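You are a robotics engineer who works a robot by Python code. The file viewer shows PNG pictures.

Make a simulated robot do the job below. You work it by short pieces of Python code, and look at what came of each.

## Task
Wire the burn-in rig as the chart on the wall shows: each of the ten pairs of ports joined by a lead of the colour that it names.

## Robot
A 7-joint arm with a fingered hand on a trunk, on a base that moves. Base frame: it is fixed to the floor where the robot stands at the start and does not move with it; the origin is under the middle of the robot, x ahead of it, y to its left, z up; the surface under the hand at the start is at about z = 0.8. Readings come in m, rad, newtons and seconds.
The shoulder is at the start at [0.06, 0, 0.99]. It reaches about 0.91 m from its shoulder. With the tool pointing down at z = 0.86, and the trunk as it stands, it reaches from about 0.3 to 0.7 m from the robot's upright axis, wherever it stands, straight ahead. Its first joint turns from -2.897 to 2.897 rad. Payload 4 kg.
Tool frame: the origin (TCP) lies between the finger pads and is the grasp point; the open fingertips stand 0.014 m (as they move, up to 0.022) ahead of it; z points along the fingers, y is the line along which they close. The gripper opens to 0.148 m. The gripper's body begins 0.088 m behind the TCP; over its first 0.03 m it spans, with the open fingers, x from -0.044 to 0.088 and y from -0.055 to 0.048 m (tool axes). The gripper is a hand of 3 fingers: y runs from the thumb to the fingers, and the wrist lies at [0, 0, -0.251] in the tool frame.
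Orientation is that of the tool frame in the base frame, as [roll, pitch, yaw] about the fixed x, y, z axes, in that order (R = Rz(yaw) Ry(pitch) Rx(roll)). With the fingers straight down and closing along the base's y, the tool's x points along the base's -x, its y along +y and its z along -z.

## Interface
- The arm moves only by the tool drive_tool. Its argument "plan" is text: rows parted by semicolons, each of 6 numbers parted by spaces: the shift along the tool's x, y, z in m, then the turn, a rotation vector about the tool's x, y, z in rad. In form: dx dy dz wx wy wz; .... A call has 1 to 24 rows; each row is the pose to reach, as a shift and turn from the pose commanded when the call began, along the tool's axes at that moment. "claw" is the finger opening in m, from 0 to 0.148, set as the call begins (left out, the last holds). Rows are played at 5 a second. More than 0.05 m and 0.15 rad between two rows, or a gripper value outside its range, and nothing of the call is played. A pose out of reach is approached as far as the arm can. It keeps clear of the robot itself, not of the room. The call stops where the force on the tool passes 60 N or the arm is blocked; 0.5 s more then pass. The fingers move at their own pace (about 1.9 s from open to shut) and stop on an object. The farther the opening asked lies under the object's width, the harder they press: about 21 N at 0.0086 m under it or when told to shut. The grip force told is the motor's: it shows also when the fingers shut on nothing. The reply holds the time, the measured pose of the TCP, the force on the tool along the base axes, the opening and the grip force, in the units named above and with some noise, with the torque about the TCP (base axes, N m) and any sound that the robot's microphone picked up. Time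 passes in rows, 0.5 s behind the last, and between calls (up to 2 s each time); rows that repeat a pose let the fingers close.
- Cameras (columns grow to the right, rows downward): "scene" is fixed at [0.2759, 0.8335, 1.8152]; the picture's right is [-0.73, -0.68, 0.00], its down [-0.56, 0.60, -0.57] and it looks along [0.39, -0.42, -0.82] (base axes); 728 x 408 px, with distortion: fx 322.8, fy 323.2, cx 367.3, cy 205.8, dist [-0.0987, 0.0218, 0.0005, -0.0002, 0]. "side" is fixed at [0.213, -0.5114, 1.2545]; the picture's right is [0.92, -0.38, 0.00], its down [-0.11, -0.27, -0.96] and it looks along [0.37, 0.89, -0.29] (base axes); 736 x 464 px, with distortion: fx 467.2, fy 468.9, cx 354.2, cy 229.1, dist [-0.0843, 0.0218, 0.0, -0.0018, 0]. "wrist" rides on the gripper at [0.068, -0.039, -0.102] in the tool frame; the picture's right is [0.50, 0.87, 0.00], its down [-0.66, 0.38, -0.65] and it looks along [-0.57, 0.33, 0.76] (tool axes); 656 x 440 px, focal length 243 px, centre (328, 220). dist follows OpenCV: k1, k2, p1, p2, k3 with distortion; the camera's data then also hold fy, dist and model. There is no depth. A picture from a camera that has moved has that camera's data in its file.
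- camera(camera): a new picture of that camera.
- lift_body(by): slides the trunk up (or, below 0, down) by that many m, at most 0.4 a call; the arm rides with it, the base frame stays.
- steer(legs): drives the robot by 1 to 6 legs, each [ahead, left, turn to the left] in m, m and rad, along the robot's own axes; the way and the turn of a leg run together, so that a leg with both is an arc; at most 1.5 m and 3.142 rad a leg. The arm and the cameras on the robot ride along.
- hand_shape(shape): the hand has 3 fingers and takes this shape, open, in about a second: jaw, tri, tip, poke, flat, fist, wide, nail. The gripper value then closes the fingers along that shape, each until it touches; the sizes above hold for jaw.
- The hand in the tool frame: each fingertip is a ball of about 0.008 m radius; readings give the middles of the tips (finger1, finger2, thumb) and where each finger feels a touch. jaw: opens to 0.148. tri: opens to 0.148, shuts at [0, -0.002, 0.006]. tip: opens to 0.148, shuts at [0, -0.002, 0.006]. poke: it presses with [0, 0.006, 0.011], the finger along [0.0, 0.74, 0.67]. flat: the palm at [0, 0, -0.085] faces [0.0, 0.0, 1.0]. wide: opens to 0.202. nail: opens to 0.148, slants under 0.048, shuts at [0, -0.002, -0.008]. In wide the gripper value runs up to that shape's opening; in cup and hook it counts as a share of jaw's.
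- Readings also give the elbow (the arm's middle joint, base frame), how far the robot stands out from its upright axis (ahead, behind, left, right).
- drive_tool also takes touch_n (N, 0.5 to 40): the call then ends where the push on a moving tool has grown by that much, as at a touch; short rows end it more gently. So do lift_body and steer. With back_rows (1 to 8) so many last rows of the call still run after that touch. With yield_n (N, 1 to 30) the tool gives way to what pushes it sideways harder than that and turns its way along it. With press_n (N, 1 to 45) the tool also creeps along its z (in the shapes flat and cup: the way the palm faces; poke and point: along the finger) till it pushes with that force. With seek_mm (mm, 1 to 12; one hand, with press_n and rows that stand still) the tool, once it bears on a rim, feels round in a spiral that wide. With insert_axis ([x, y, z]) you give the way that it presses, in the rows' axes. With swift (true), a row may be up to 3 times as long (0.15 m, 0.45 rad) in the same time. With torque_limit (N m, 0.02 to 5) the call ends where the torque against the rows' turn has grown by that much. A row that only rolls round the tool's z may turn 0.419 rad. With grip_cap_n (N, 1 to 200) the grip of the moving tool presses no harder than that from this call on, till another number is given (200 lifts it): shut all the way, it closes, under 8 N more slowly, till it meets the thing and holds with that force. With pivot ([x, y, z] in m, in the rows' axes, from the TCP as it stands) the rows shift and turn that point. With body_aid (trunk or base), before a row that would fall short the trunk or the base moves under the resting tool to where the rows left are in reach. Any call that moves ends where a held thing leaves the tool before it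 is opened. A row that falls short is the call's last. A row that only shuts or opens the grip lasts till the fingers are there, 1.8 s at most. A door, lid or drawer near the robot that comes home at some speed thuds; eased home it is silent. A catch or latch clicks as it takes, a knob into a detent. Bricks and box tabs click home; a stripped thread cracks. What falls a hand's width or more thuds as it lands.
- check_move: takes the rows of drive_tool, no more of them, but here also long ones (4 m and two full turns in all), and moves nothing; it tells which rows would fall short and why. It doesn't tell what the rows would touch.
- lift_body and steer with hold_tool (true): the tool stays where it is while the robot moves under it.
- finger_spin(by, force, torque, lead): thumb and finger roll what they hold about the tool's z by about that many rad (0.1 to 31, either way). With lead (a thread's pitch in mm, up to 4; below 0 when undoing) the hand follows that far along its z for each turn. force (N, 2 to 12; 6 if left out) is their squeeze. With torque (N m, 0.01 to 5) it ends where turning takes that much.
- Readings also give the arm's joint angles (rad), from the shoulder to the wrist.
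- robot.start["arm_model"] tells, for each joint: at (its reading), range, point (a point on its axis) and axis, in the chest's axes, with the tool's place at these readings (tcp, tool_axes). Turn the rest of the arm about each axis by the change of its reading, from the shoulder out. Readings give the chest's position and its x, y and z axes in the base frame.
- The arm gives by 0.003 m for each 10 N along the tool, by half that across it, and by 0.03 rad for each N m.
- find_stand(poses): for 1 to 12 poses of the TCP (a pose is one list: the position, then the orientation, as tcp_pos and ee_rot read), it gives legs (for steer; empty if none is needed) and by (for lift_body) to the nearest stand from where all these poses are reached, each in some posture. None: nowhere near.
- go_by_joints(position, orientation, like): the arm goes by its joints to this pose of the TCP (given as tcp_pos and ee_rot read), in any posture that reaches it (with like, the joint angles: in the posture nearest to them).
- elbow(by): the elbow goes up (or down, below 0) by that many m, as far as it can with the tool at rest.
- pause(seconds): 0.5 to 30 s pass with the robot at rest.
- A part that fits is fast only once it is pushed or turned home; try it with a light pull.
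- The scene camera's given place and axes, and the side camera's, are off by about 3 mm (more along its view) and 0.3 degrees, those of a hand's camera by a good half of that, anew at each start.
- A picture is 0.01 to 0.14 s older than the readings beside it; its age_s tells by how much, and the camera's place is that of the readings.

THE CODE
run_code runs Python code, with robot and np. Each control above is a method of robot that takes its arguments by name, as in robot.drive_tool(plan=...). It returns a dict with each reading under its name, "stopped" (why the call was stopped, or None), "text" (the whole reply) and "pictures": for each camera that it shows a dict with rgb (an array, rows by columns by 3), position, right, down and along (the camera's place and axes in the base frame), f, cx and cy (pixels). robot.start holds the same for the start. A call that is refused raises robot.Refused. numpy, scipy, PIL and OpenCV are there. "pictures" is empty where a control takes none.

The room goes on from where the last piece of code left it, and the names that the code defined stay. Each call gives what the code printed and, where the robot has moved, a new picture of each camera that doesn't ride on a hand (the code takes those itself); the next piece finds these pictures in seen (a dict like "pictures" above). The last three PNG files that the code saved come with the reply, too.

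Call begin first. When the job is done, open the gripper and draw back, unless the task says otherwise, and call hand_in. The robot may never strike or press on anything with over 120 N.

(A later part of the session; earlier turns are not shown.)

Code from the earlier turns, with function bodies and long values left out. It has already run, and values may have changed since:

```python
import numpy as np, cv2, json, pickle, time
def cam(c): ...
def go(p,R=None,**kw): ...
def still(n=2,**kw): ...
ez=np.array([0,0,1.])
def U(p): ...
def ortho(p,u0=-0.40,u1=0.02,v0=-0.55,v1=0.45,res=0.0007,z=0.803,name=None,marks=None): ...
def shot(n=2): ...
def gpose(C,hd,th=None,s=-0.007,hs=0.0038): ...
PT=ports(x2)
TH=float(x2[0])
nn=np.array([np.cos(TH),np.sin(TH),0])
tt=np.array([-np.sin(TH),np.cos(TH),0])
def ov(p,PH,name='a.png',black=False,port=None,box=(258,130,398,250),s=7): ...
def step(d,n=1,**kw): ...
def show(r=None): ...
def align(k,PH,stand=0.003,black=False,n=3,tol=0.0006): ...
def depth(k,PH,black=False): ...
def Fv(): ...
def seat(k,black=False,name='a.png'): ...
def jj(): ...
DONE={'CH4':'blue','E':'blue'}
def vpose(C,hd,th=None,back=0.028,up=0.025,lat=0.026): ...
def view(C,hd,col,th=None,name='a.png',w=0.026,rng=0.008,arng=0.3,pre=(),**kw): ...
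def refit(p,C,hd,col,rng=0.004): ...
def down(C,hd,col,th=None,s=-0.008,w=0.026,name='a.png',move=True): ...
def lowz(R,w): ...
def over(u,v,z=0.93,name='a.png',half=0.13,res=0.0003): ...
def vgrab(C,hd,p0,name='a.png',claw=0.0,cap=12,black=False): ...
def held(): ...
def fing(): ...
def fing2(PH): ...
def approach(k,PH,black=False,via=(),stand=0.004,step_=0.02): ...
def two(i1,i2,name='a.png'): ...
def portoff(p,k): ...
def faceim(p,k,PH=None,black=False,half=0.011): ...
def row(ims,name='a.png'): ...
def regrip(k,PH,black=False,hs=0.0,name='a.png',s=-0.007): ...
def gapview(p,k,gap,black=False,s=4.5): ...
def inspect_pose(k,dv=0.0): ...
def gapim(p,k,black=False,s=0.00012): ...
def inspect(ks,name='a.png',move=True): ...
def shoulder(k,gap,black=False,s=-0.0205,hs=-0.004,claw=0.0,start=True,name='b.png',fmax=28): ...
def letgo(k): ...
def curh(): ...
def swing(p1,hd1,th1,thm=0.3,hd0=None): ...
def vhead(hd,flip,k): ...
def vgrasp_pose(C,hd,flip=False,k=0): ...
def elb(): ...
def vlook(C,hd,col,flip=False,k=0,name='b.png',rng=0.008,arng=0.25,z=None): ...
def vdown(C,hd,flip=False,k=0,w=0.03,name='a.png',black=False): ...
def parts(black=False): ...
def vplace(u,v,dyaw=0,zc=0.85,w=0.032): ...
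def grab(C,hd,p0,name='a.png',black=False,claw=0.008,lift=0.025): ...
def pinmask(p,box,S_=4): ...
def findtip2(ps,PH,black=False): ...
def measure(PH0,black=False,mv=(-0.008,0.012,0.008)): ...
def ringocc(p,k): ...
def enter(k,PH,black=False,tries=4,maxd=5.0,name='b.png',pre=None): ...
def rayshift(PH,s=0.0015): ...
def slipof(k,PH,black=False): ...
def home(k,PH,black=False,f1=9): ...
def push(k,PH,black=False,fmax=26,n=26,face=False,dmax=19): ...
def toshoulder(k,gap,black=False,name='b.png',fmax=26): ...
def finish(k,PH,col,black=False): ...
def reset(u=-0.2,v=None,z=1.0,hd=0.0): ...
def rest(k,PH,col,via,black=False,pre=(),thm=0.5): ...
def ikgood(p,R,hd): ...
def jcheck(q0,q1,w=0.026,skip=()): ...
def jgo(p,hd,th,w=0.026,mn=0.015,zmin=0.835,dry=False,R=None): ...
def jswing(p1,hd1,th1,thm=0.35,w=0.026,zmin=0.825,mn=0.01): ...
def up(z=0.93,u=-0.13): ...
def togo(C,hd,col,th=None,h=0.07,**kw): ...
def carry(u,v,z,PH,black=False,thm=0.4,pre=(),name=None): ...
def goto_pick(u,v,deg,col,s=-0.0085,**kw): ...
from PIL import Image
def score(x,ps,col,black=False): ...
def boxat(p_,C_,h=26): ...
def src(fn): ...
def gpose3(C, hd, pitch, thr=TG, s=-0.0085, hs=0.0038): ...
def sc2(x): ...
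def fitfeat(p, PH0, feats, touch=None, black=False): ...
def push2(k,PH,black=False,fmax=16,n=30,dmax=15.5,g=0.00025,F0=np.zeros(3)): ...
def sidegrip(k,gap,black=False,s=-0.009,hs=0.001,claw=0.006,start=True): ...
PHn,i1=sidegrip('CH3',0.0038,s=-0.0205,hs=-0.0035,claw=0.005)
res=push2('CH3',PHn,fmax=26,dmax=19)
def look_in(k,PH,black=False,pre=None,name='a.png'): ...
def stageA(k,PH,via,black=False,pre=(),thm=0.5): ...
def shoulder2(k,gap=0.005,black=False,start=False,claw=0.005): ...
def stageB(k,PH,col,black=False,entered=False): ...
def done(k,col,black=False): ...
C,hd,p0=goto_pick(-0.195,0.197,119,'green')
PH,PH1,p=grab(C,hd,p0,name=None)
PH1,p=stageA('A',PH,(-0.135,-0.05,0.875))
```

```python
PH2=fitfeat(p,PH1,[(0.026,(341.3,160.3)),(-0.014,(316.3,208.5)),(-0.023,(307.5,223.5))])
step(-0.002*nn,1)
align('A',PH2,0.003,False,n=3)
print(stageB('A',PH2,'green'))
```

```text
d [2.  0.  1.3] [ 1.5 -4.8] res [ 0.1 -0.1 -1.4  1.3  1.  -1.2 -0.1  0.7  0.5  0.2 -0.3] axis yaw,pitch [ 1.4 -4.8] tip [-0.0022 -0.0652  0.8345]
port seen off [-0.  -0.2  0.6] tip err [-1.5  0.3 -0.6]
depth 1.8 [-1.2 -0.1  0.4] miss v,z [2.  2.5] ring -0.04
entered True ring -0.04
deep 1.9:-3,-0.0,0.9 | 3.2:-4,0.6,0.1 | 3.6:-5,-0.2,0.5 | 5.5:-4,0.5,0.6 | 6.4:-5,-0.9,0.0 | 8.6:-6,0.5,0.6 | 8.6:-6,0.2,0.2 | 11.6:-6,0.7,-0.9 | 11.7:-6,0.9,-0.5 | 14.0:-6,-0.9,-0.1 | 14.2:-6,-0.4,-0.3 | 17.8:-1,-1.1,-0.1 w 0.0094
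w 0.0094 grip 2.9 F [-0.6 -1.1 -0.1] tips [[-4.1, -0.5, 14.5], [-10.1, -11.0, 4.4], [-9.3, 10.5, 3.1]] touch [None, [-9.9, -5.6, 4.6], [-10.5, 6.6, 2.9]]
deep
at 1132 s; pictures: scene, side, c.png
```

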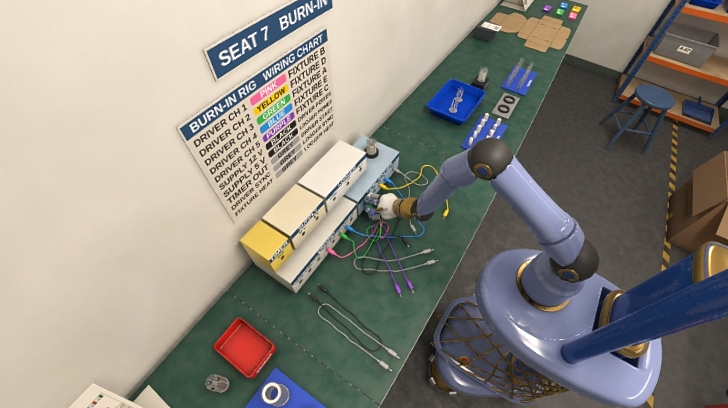

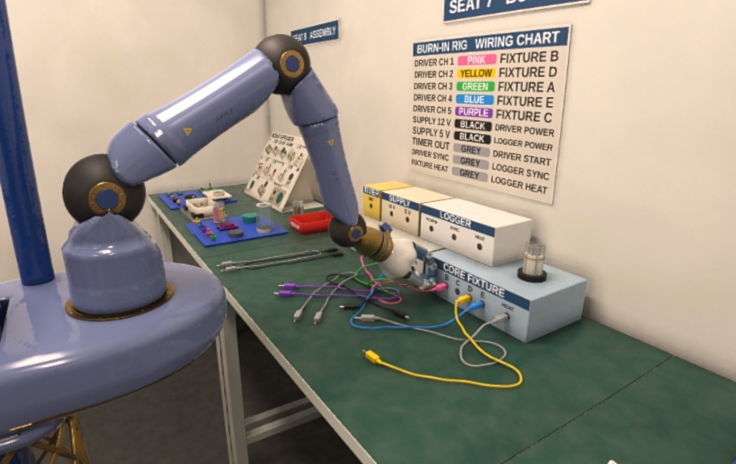

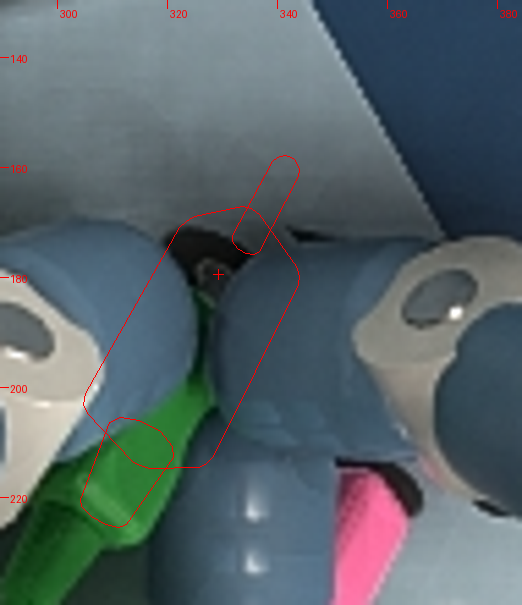

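```python
def openback(k,d=0.016,black=False,gaps=(0.004,0.007)):
    F=-Fv()[0]
    if F>1.5: step(-nn*F*0.0003,1)
    still(2,claw=0.018); step(-nn*d,4,claw=0.022); p=shot()
    row([gapview(p,k,g,black,s=6) for g in gaps],'a.png'); show(); return p
p=openback('A',0.02)
```

```text
t 1134.7 uvz [-0.0404 -0.066   0.8482] F [-0.3  0.1  0.3] w 0.0215 grip 0.0 stop  {} touch []
at 1135 s; pictures: scene, side, a.png
```

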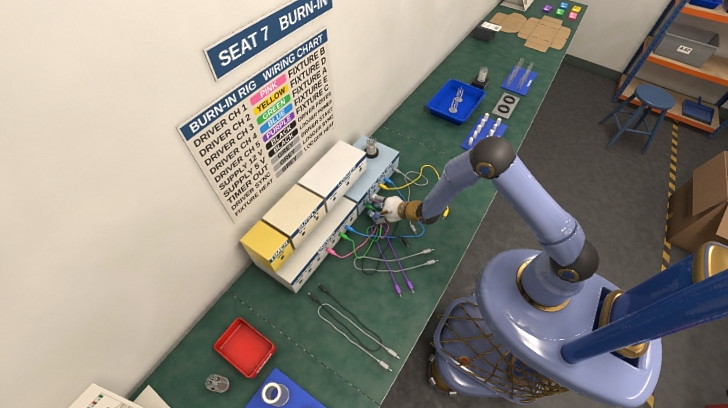

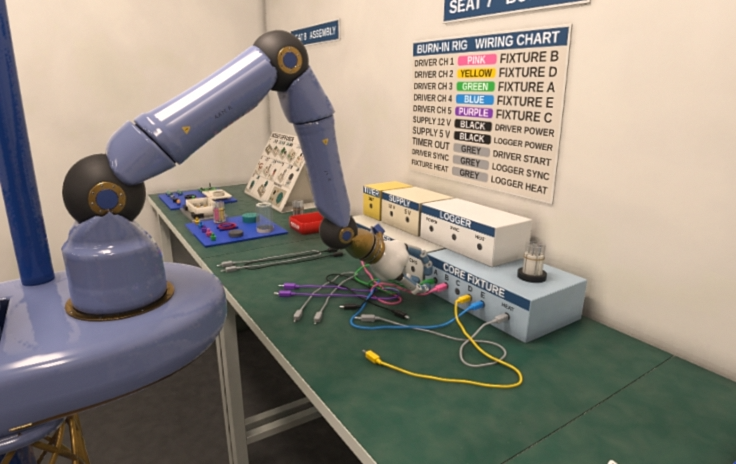

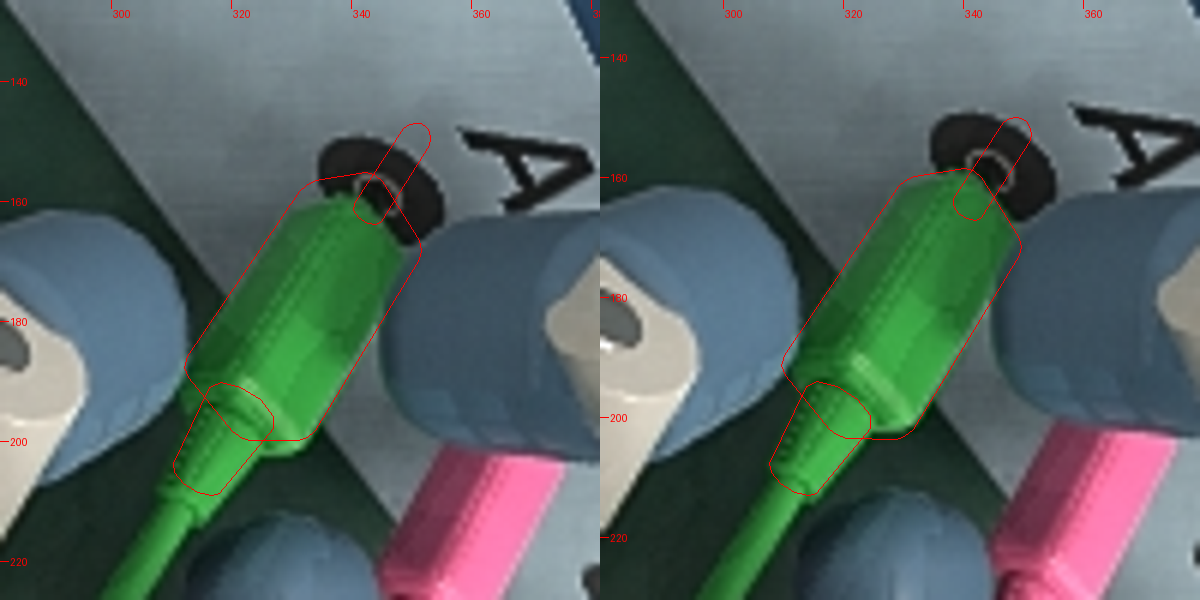

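```python
def shoulder3(k,col,gap=0.006,black=False,claw=0.0055,start=False):
    PHn,i1=sidegrip(k,gap,black,s=(-0.019 if black else -0.0205),hs=-0.0035,claw=claw,start=start)
    res=push2(k,PHn,black,fmax=22,dmax=19); fing2(PHn)
    p=shot(0); row([i1,ov(p,PHn,None,black,k,box=(268,140,388,250),s=4.5)],'b.png')
    if res=='snap': done(k,col,black)
    return res
print(shoulder3('A','green'))
```

```text
t 1137.7 uvz [-0.0404 -0.0681  0.8421] F [-0.1  0.3  0.9] w 0.0217 grip 0.1 stop  {} touch []
w 0.0085 grip 5.1 F [-1.   0.3  1. ] tips [[-9.5, -1.3, 12.4], [-19.0, -10.0, -1.3], [-17.9, 9.2, -2.4]] touch [[-6.1, -4.6, 5.8], [-17.4, -6.3, -1.6], [-14.4, 5.2, -1.4]]
snap 7.2:-3,1.3,1.5 | 7.4:-7,-0.5,0.7 | 7.6:-7,0.6,0.5 | 8.2:-8,1.0,0.2 | 10.0:-10,1.3,1.1 | 10.0:-11,1.1,-0.1 | 8.7:-11,-0.3,0.3 | 11.5:-10,-0.4,1.2 | 13.5:-9,-0.3,1.4 [snap] w 0.0088
w 0.0088 grip 5.6 F [-8.9 -0.3  1.4] tips [[-10.0, -1.4, 10.9], [-19.5, -9.8, -3.1], [-18.7, 10.3, -2.4]] touch [[-6.4, -0.7, 5.5], [-17.1, -6.5, -2.9], [-14.7, 5.9, -2.7]]
t 1147.2 uvz [-0.0381 -0.0657  0.8416] F [1.3 0.4 1.6] w 0.0231 grip 0.0 stop  {} touch []
t 1148.4 uvz [-0.0496 -0.0665  0.8643] F [ 0.5  0.  -0.4] w 0.0222 grip 0.1 stop  {} touch []
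snap
at 1150 s; pictures: scene, side, b.png, a.png
```

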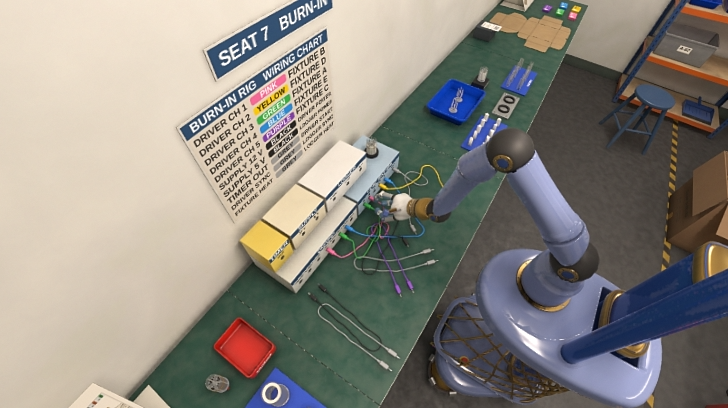

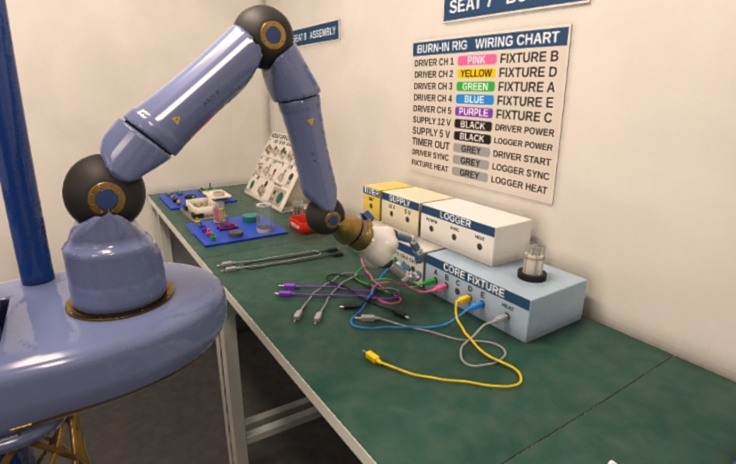

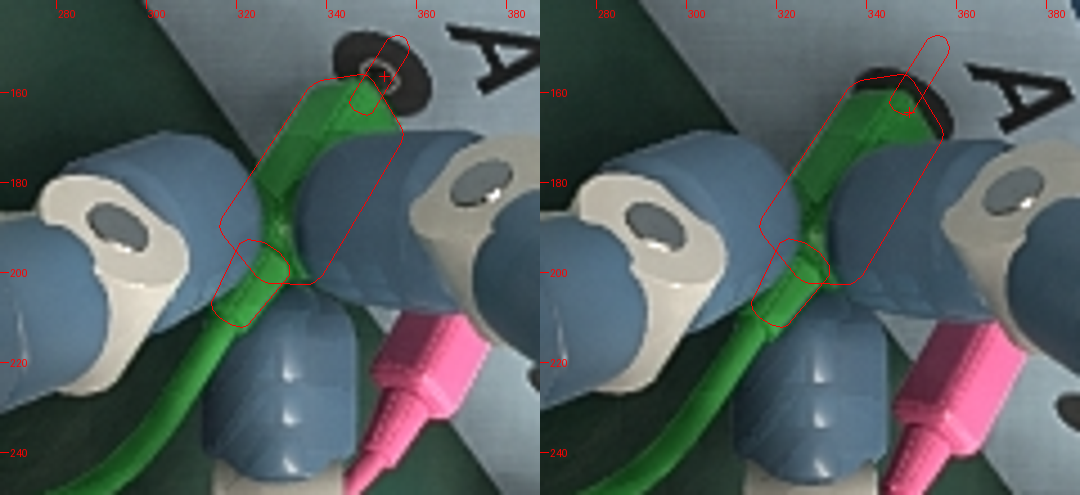

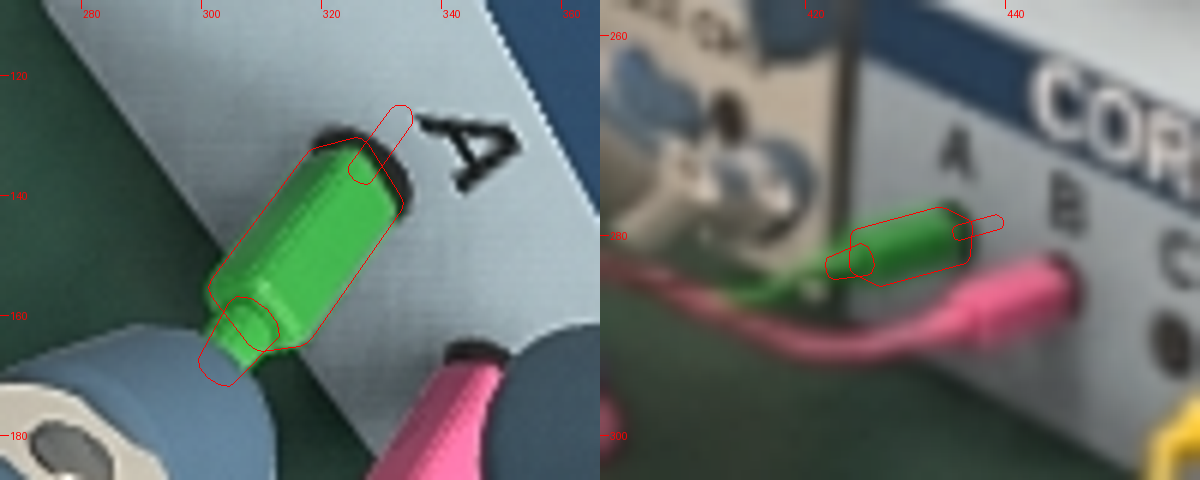

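```python
up()
ortho(cam('scene'),name='a.png',v0=-0.5,v1=0.42)
C,hd,p0=goto_pick(-0.27,0.143,148,'purple')
print(U(C),np.degrees(hd-TH))
```

```text
fit [-0.2669  0.1378  0.806 ] 142.6 q 0.97
q [-0.155, 1.211, 0.0, 1.131, 0.552, 1.587, -1.604] elbow [-0.32 -0.    1.2 ]
centre by [3.8 0.3] q 0.89 dyaw 1.4 F [-0.  -0.1  0. ]
t 1164.3 uvz [-0.2624  0.1353  0.8219] F [-0.4 -0.6  2.9] w 0.0255 grip 0.1 stop  {} touch [0, 0, 1]
[[8.9, 0.3, 31.0], [-10.6, -17.7, 4.5], [-9.9, 17.6, 4.7]] [None, None, [-0.0045, -0.0216, 0.0149]]
[-0.268   0.1401  0.806 ] 144.55882155312332
at 1164 s; pictures: scene, side, a.png, b.png
```

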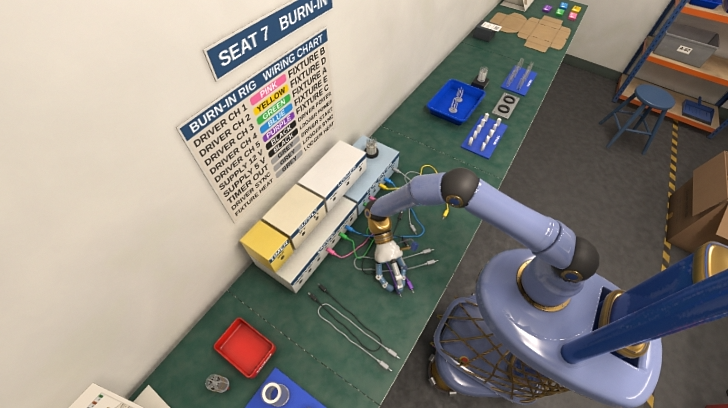

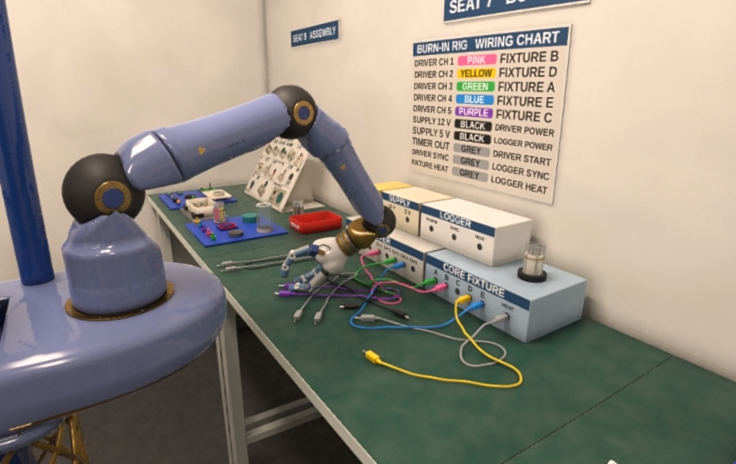

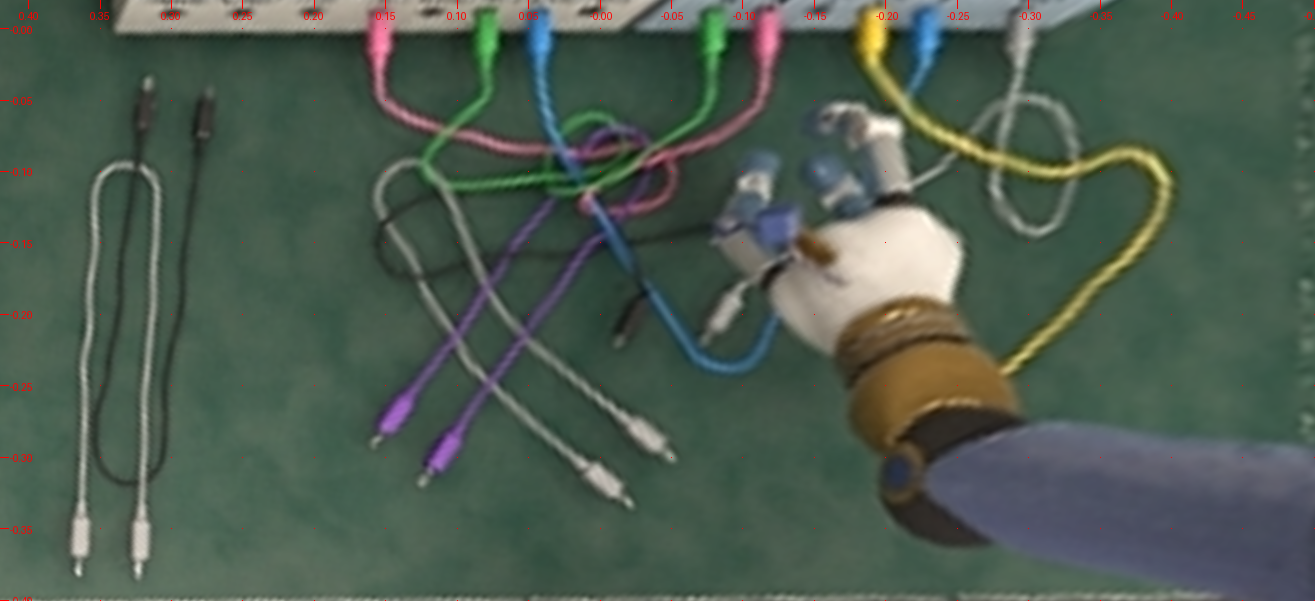

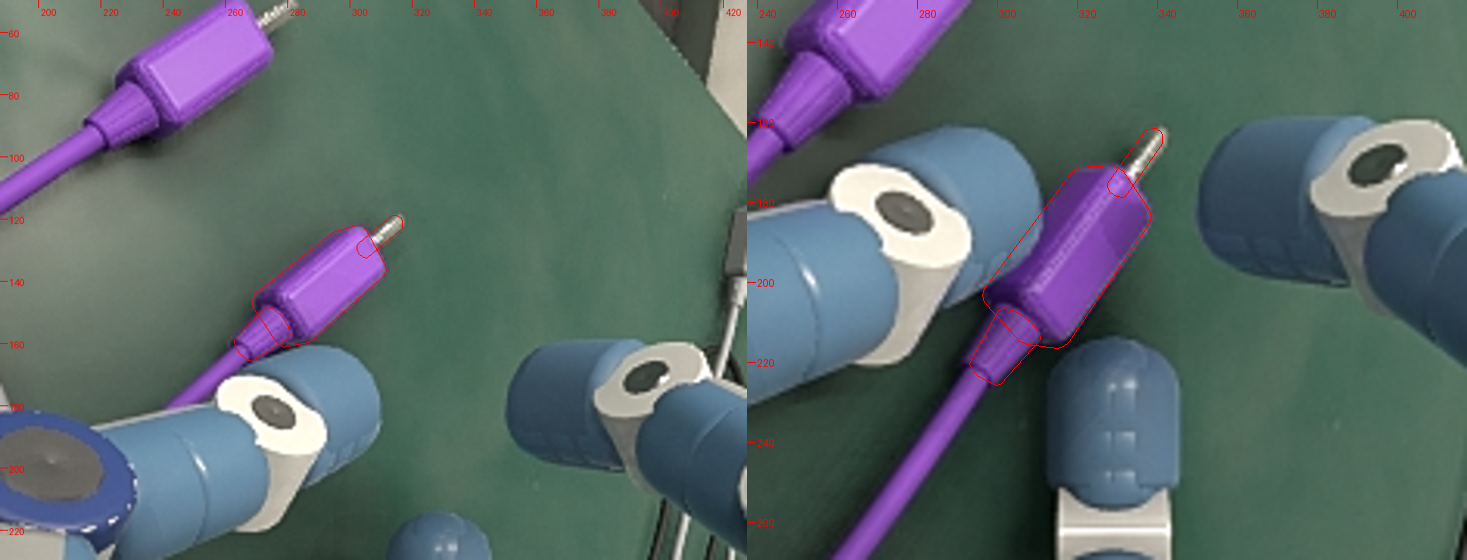

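```python
PH,PH1,p=grab(C,hd,p0,name=None)
PH1,p=stageA('CH5',PH,(-0.128,0.02,0.875))
```

```text
w 0.0143 grip 16.5 F [-0.7  0.4  6.9] tips [[-6.7, 1.3, 13.9], [-8.7, -11.6, 3.1], [-8.9, 10.1, 3.7]] touch [[-2.2, 1.1, 6.9], [-8.8, -7.4, 3.9], [-9.6, 5.0, 4.1]]
pinch at [-9.7 -0.2  2.4]
w 0.0149 grip 14.9 F [ 0.2  0.1 -0.4] tips [[-8.7, -0.4, 13.0], [-10.0, -11.7, 1.7], [-9.8, 11.5, 2.6]] touch [[-4.9, 3.3, 4.7], [-9.1, -5.4, 2.1], [-9.2, 5.7, 3.3]]
tip [342.4128 166.8767]
inhand mm [-2.5 -0.1 -0.3] yaw,pitch deg [-0.5 -3. ] res [ 0.1 -0.2  0.   0. ]
w 0.0144 grip 15.5 F [-0.   0.4 -0.2] tips [[-9.7, -0.1, 11.6], [-9.3, -11.4, 2.9], [-9.3, 10.2, 3.7]] touch [[-7.5, 2.3, 4.6], [-9.2, -6.7, 2.1], [-9.0, 5.8, 4.0]]
q [-0.213, 0.703, 0.017, 2.323, 0.264, -0.812, 0.991] elbow [-0.4   0.    1.34]
tip [337.7857 165.9624]
pinch at [-9.3 -0.5  3.2]
inhand mm [-2.1  0.2 -0.8] yaw,pitch deg [ 1.5 -7.6] res [0.5 0.1 0.  0. ]
port seen off [0.  0.2 0.3] tip err [-2.1 -0.  -2.1]
port seen off [0.  1.1 1.2] tip err [1.1 0.3 0.3]
t 1195.2 uvz [-0.0396  0.0167  0.8487] F [-0.3  0.1 -0.3] w 0.0081 grip 2.4 stop  {} touch [0, 1, 1]
w 0.0076 grip 1.0 F [-0.4 -0.   0. ] tips [[-0.3, 0.8, 18.4], [-6.5, -11.4, 3.3], [-5.6, 12.7, 2.6]] touch [None, [-6.4, -6.2, 2.9], [-6.4, 6.2, 3.4]]
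at 1196 s; pictures: scene, side, c.png, a.png
```

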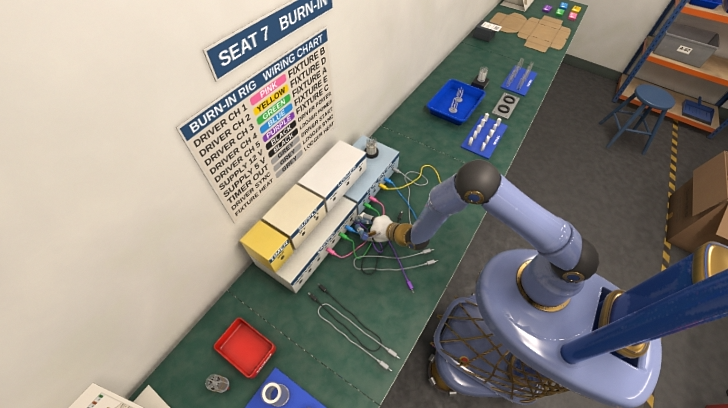

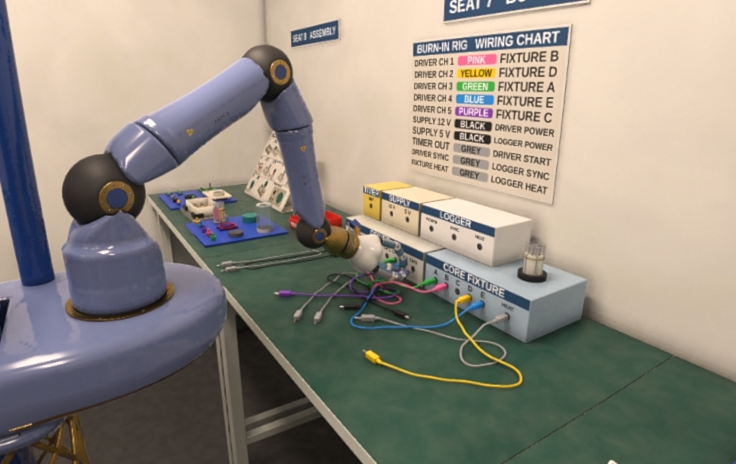

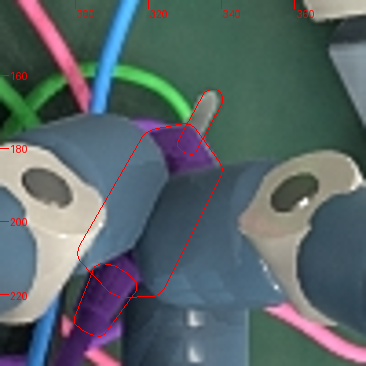

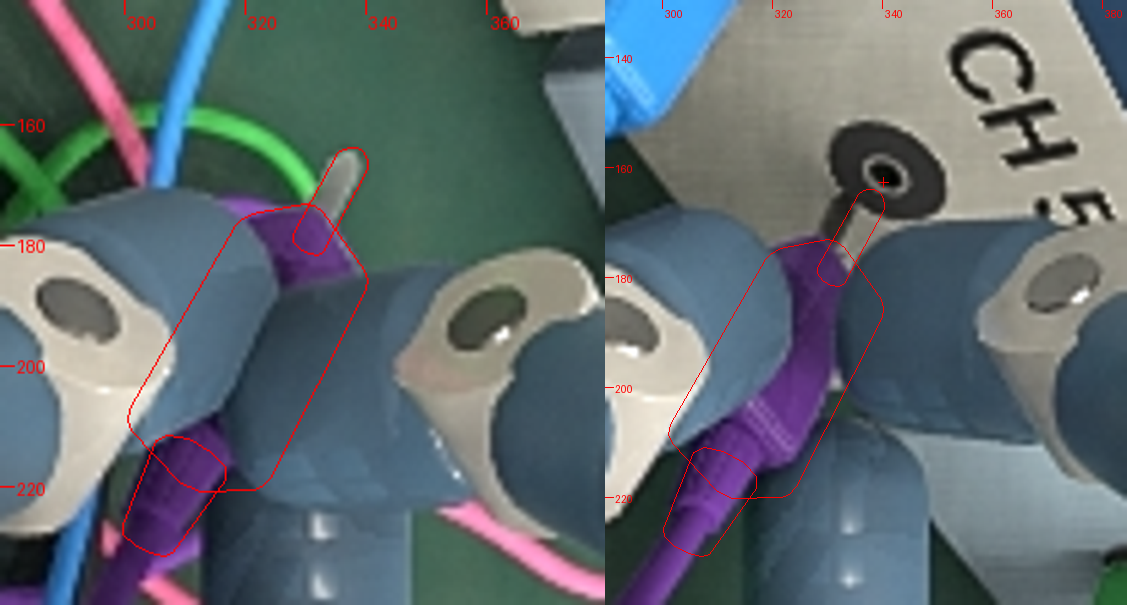

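```python
step(-0.003*nn,1); still(4,claw=0.004); p=look_in('CH5',PH1)
```

```text
w 0.0058 grip 4.4 F [-0.5  0.3 -0.2] tips [[-6.1, 1.4, 14.1], [-6.6, -12.1, 6.3], [-5.9, 11.3, 5.1]] touch [None, [-6.5, -6.2, 5.5], [-5.5, 5.6, 4.7]]
at 1199 s; pictures: scene, side, a.png
```

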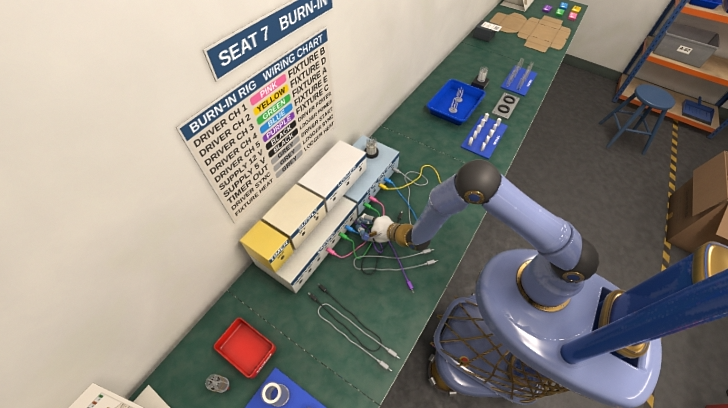

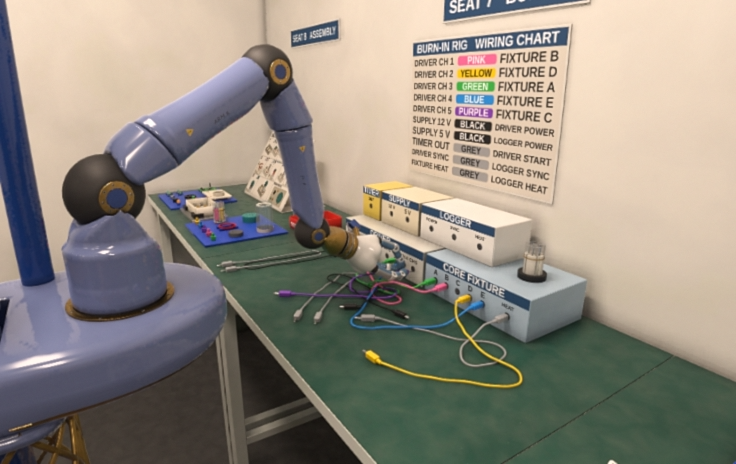

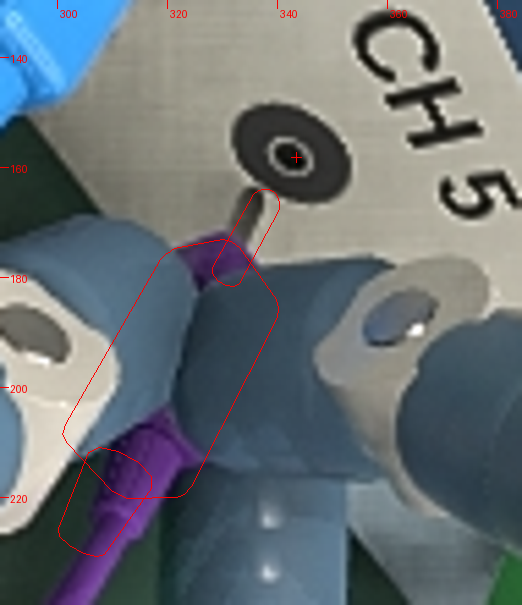

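```python
PH1b=(PH1[0]+PH1[1]@np.array([0.002,0,0.002]),PH1[1])
PH2=fitfeat(p,PH1b,[(0.026,(335.8,165.5)),(-0.014,(317.3,209.5)),(-0.023,(310,224))])
align('CH5',PH2,0.003,False,n=3)
p=look_in('CH5',PH2); i1=Image.open('a.png').copy()
ok=enter('CH5',PH2,False,name='c.png',tries=3); print(ok)
p=look_in('CH5',PH2,pre=i1)
```

```text
d [ 0.4  0.1 -1.2] [-1.7 -8.3] res [ 0.4 -0.2 -1.2  1.5  1.1 -1.1  0.4 -0.6  0.1 -0.2 -0.5] axis yaw,pitch [-1.8 -8.3] tip [-0.0046  0.0148  0.8316]
port seen off [-0.   0.4 -0.4] tip err [-1.2 -1.  -3.5]
port seen off [-0.  -0.9 -0.7] tip err [-0.5 -0.5 -0.9]
port seen off [-0.   0.8 -0.2] tip err [ 0.1 -0.6 -0.4]
w 0.0052 grip 2.2 F [-0.2  0.2  0.1] tips [[-7.5, -0.3, 13.6], [-8.6, -12.6, 3.2], [-8.9, 12.3, 2.4]] touch [None, [-8.8, -6.3, 2.1], [-9.0, 5.5, 2.7]]
depth -1.4 [-0.9  0.1  0.1] miss v,z [-0.2 -0.2] ring 0.92
depth 0.9 [-1.3  0.4 -0. ] miss v,z [2.  2.4] ring -0.16
True
w 0.0051 grip 2.2 F [-1.4  0.2  0.3] tips [[-6.4, 1.1, 14.3], [-9.2, -12.0, 2.8], [-8.5, 11.0, 1.5]] touch [None, [-8.0, -7.0, 2.4], [-8.6, 5.8, 3.4]]
at 1210 s; pictures: scene, side, c.png, a.png
```

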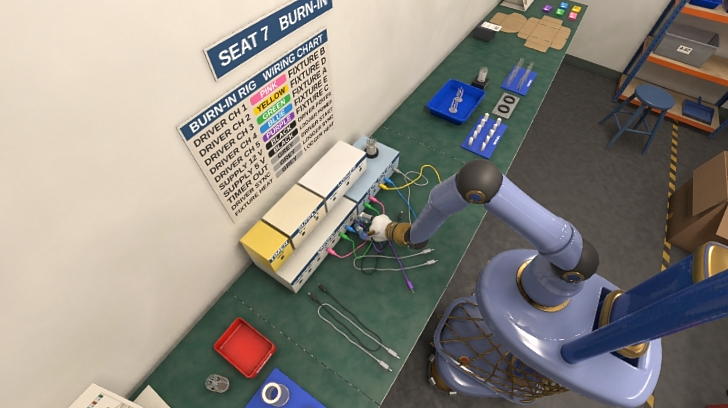

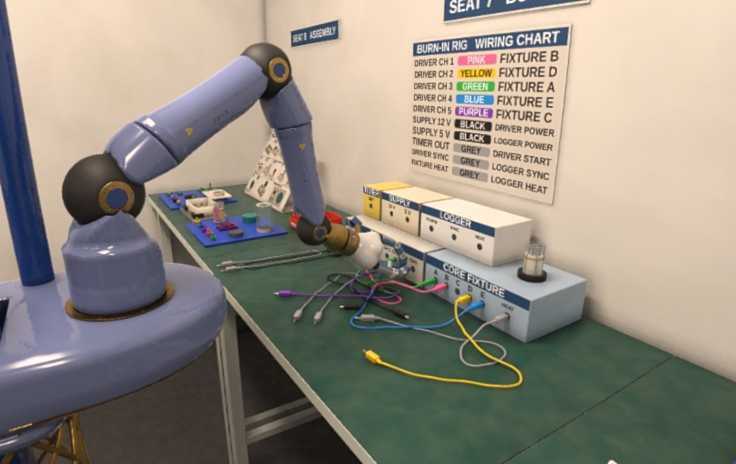

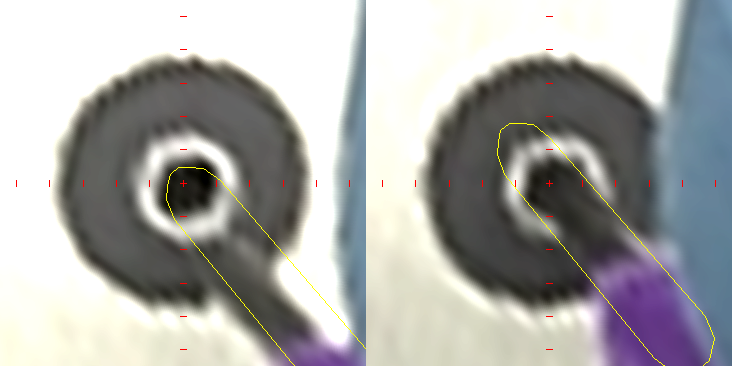

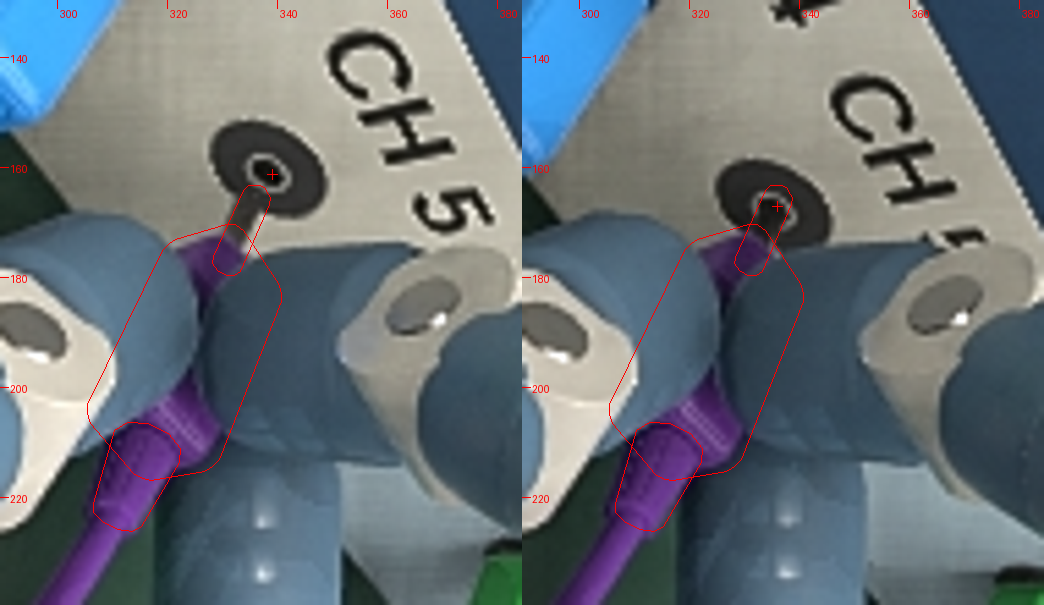

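```python
def feed(k,PH,black=False,n=9,dz=-0.004,dv=0.0,fmax=8):
    log=[];zz=0
    for i in range(n):
        F=Fv(); d=nn*0.0012
        if i<7: d=d+ez*(dz/7)*(1 if F[2]*np.sign(-dz)<1.5 else 0)+tt*dv/7
        if np.hypot(F[1],F[2])>1.5: d=d+(F[1]*tt+F[2]*ez)*0.0002
        r=step(d,1); F=Fv(); log.append(f"{depth(k,PH,black):.1f}:{F[0]:.0f},{F[1]:.1f},{F[2]:.1f}"+(f" [{r['heard']}]" if 'heard' in r else ''))
        if -F[0]>fmax: break
    print(' | '.join(log))
feed('CH5',PH2,n=10)
p=look_in('CH5',PH2)
```

```text
1.1:-1,0.4,1.2 | 3.2:-3,-0.4,0.8 | 1.8:-5,-0.2,1.3 | 6.2:-4,0.1,-0.1 | 6.0:-5,-0.0,1.2 | 7.2:-3,1.2,-0.4 | 10.4:-2,-0.0,0.2 | 9.5:-4,0.7,0.2 | 9.9:-4,-0.3,1.4 | 12.9:-0,-1.1,-0.4
w 0.0045 grip 1.4 F [-0.7 -0.2 -0.3] tips [[-5.9, 1.0, 15.0], [-9.1, -10.2, 3.8], [-8.8, 8.4, 2.6]] touch [None, [-6.6, -5.5, 1.8], [-9.3, 5.6, 2.4]]
at 1218 s; pictures: scene, side, a.png
```

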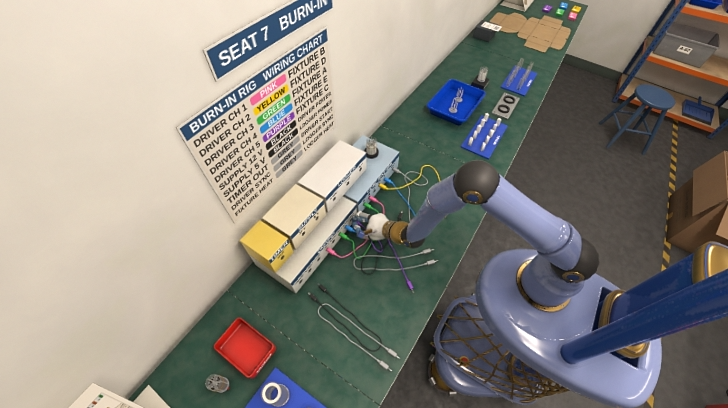

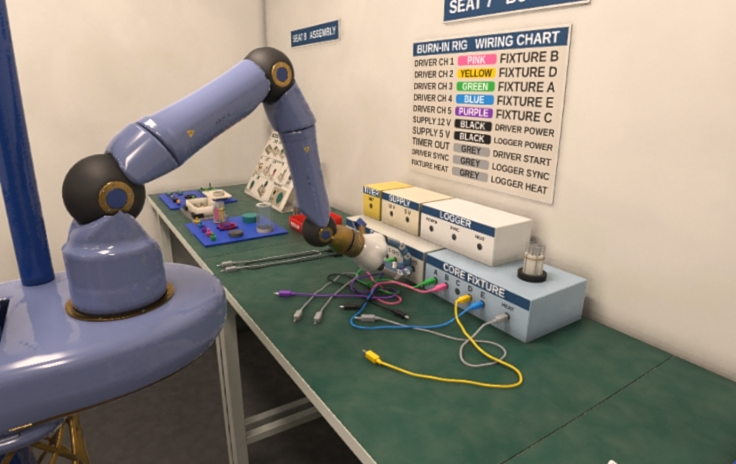

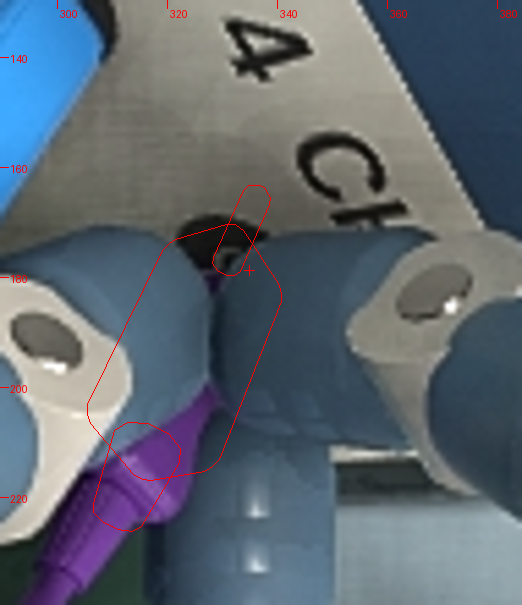

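```python
p=openback('CH5',0.018,gaps=(0.007,0.009))
```

```text
t 1221.0 uvz [-0.0432  0.0172  0.8462] F [ 0.3 -0.3  0. ] w 0.0214 grip 0.1 stop  {} touch []
at 1221 s; pictures: scene, side, a.png
```

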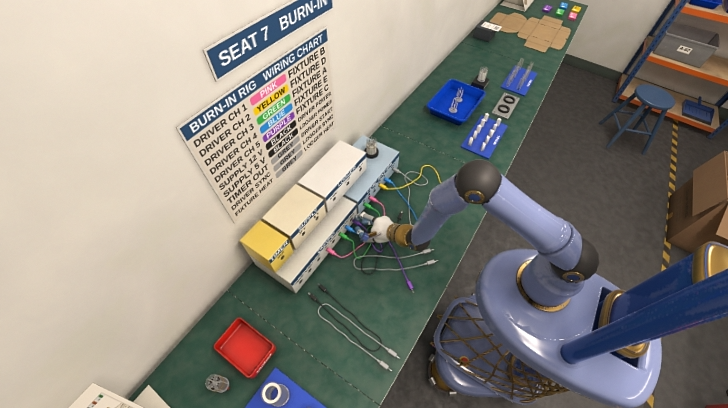

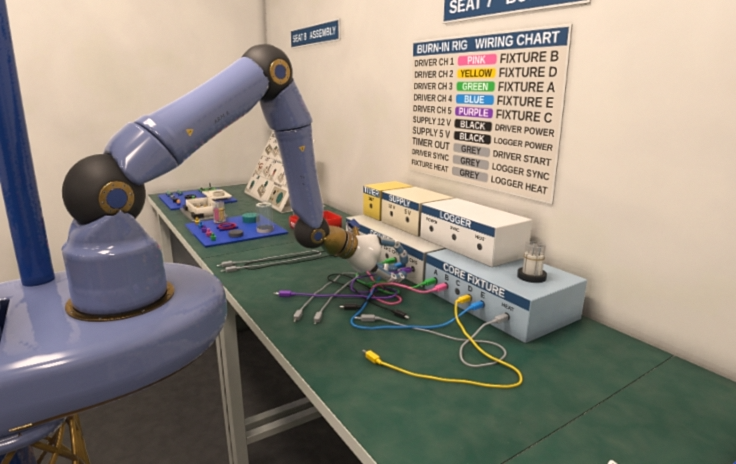

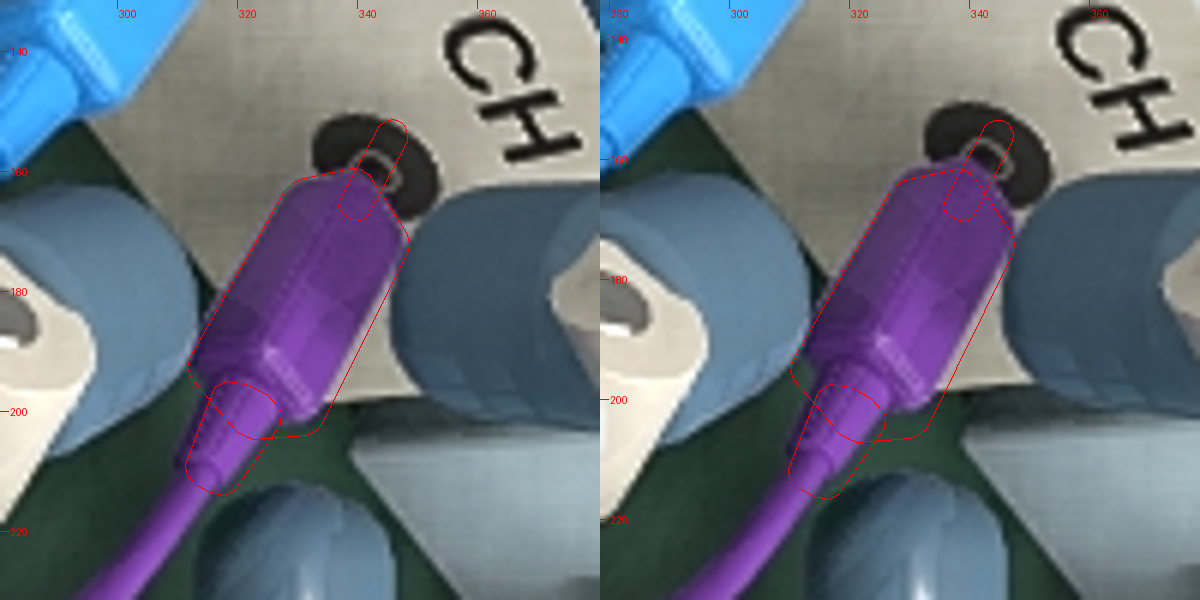

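```python
def square(k,gap=0.006,black=False):
    Cp=PT[k]-nn*((0.011 if black else 0.014)+gap)
    G,R=gpose(Cp,TH,None,s=-0.0205,hs=0.0005)
    go(G,R,step=0.004,astep=0.04,quiet=True)
square('CH5')
print(shoulder3('CH5','purple'))
```

```text
t 1224.9 uvz [-0.0381  0.0159  0.8442] F [-0.5 -0.1 -0.8] w 0.0214 grip 0.0 stop  {} touch []
w 0.0136 grip 4.8 F [-1.2 -0.3  0.5] tips [[-10.9, 1.4, 13.1], [-19.9, -9.2, 1.1], [-19.0, 10.6, 1.6]] touch [[-7.8, 2.6, 6.2], [-15.8, -4.5, 0.1], [-16.5, 5.3, 1.0]]
snap 7.6:-3,-0.3,0.3 | 8.6:-6,-0.3,0.4 | 8.9:-6,0.6,0.4 | 10.2:-7,0.4,-0.1 | 10.6:-9,0.6,1.1 | 11.1:-10,0.6,0.9 | 11.6:-10,0.8,0.8 | 12.9:-9,0.4,0.5 | 14.9:-10,-0.4,0.2 [snap] w 0.0147
w 0.0147 grip 5.0 F [-9.8 -0.4  0.2] tips [[-10.7, -0.3, 13.8], [-19.7, -10.1, 1.9], [-20.2, 11.3, 1.8]] touch [[-8.0, 4.1, 5.3], [-15.6, -5.0, -0.7], [-16.4, 7.3, 1.0]]
t 1235.3 uvz [-0.0393  0.0158  0.8456] F [-0.1  1.2  0.7] w 0.0226 grip 0.1 stop  {} touch []
t 1236.5 uvz [-0.0482  0.0166  0.8686] F [-0.2 -1.1  0.1] w 0.0226 grip 0.0 stop  {} touch []
snap
at 1238 s; pictures: scene, side, b.png, a.png
```

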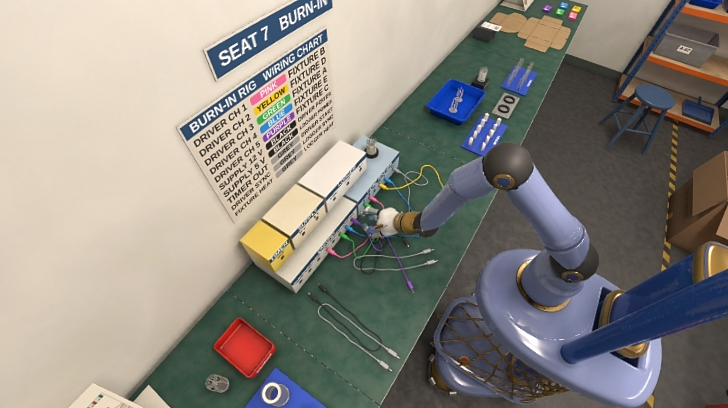

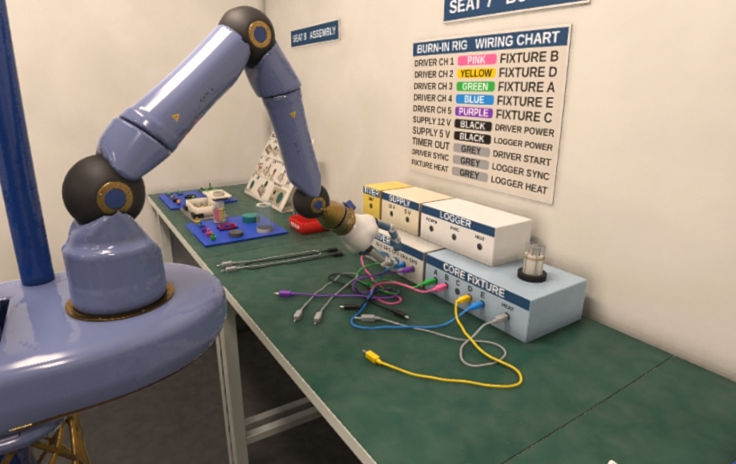

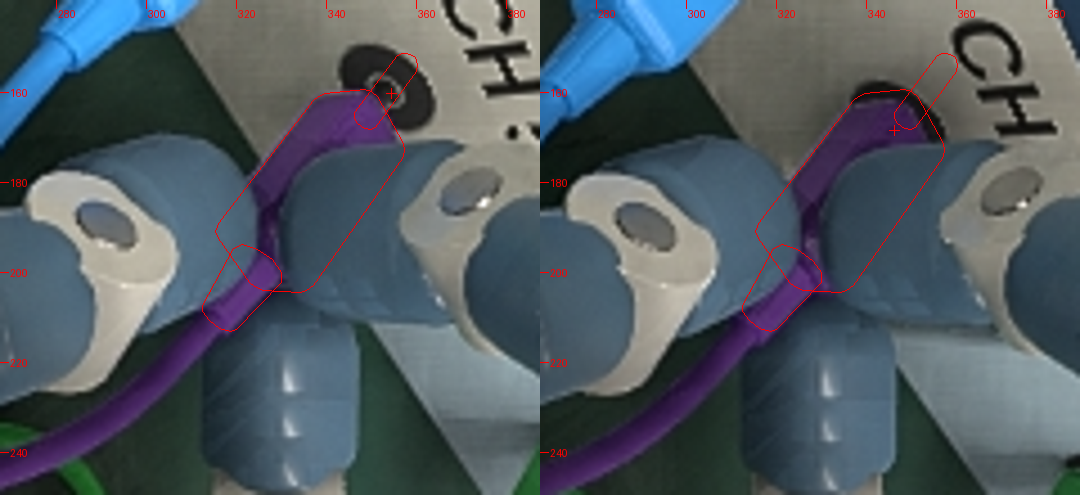

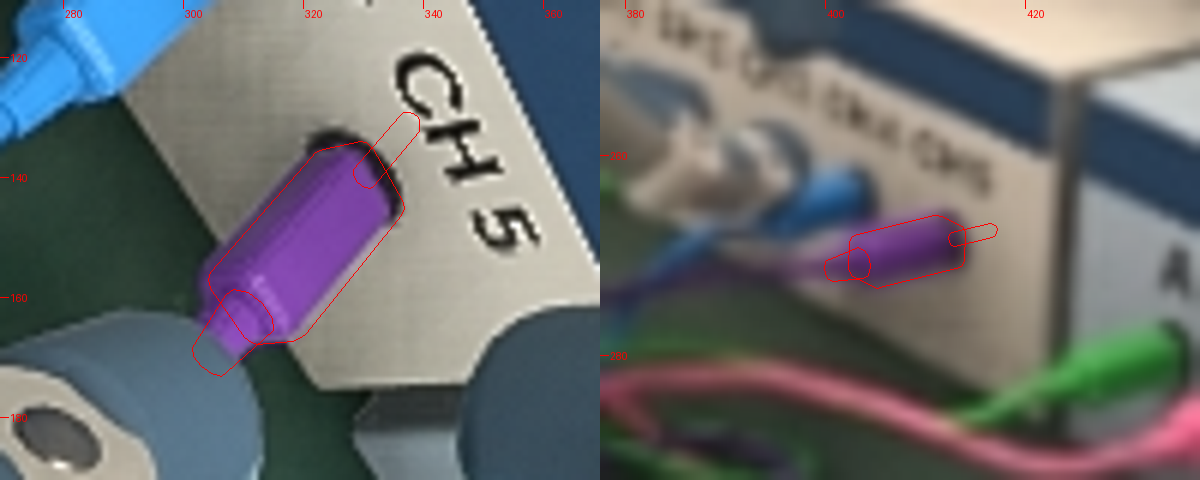

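```python
up()
ortho(cam('scene'),name='a.png',v0=-0.5,v1=0.42)
C,hd,p0=goto_pick(-0.297,0.106,148,'purple')
print(U(C),np.degrees(hd-TH))
```

```text
fit [-0.2944  0.1052  0.806 ] 145.5 q 0.96
q [-0.068, 1.136, 0.054, 1.302, 0.468, 1.506, -1.665] elbow [-0.32 -0.03  1.22]
centre by [1.6 1.3] q 0.82 dyaw 0.6 F [ 0.1 -0.1 -0.1]
t 1254.0 uvz [-0.289   0.0987  0.8207] F [-0.2 -1.8  6.3] w 0.0246 grip 0.1 stop  {} touch [0, 1, 1]
[[8.2, 0.8, 27.4], [-11.2, -16.1, 1.6], [-9.5, 19.2, 2.7]] [None, [-0.0249, 0.0094, 0.0105], [-0.005, -0.0209, 0.0152]]
[-0.2942  0.1049  0.806 ] 146.82857425774225
at 1254 s; pictures: scene, side, a.png, b.png
```

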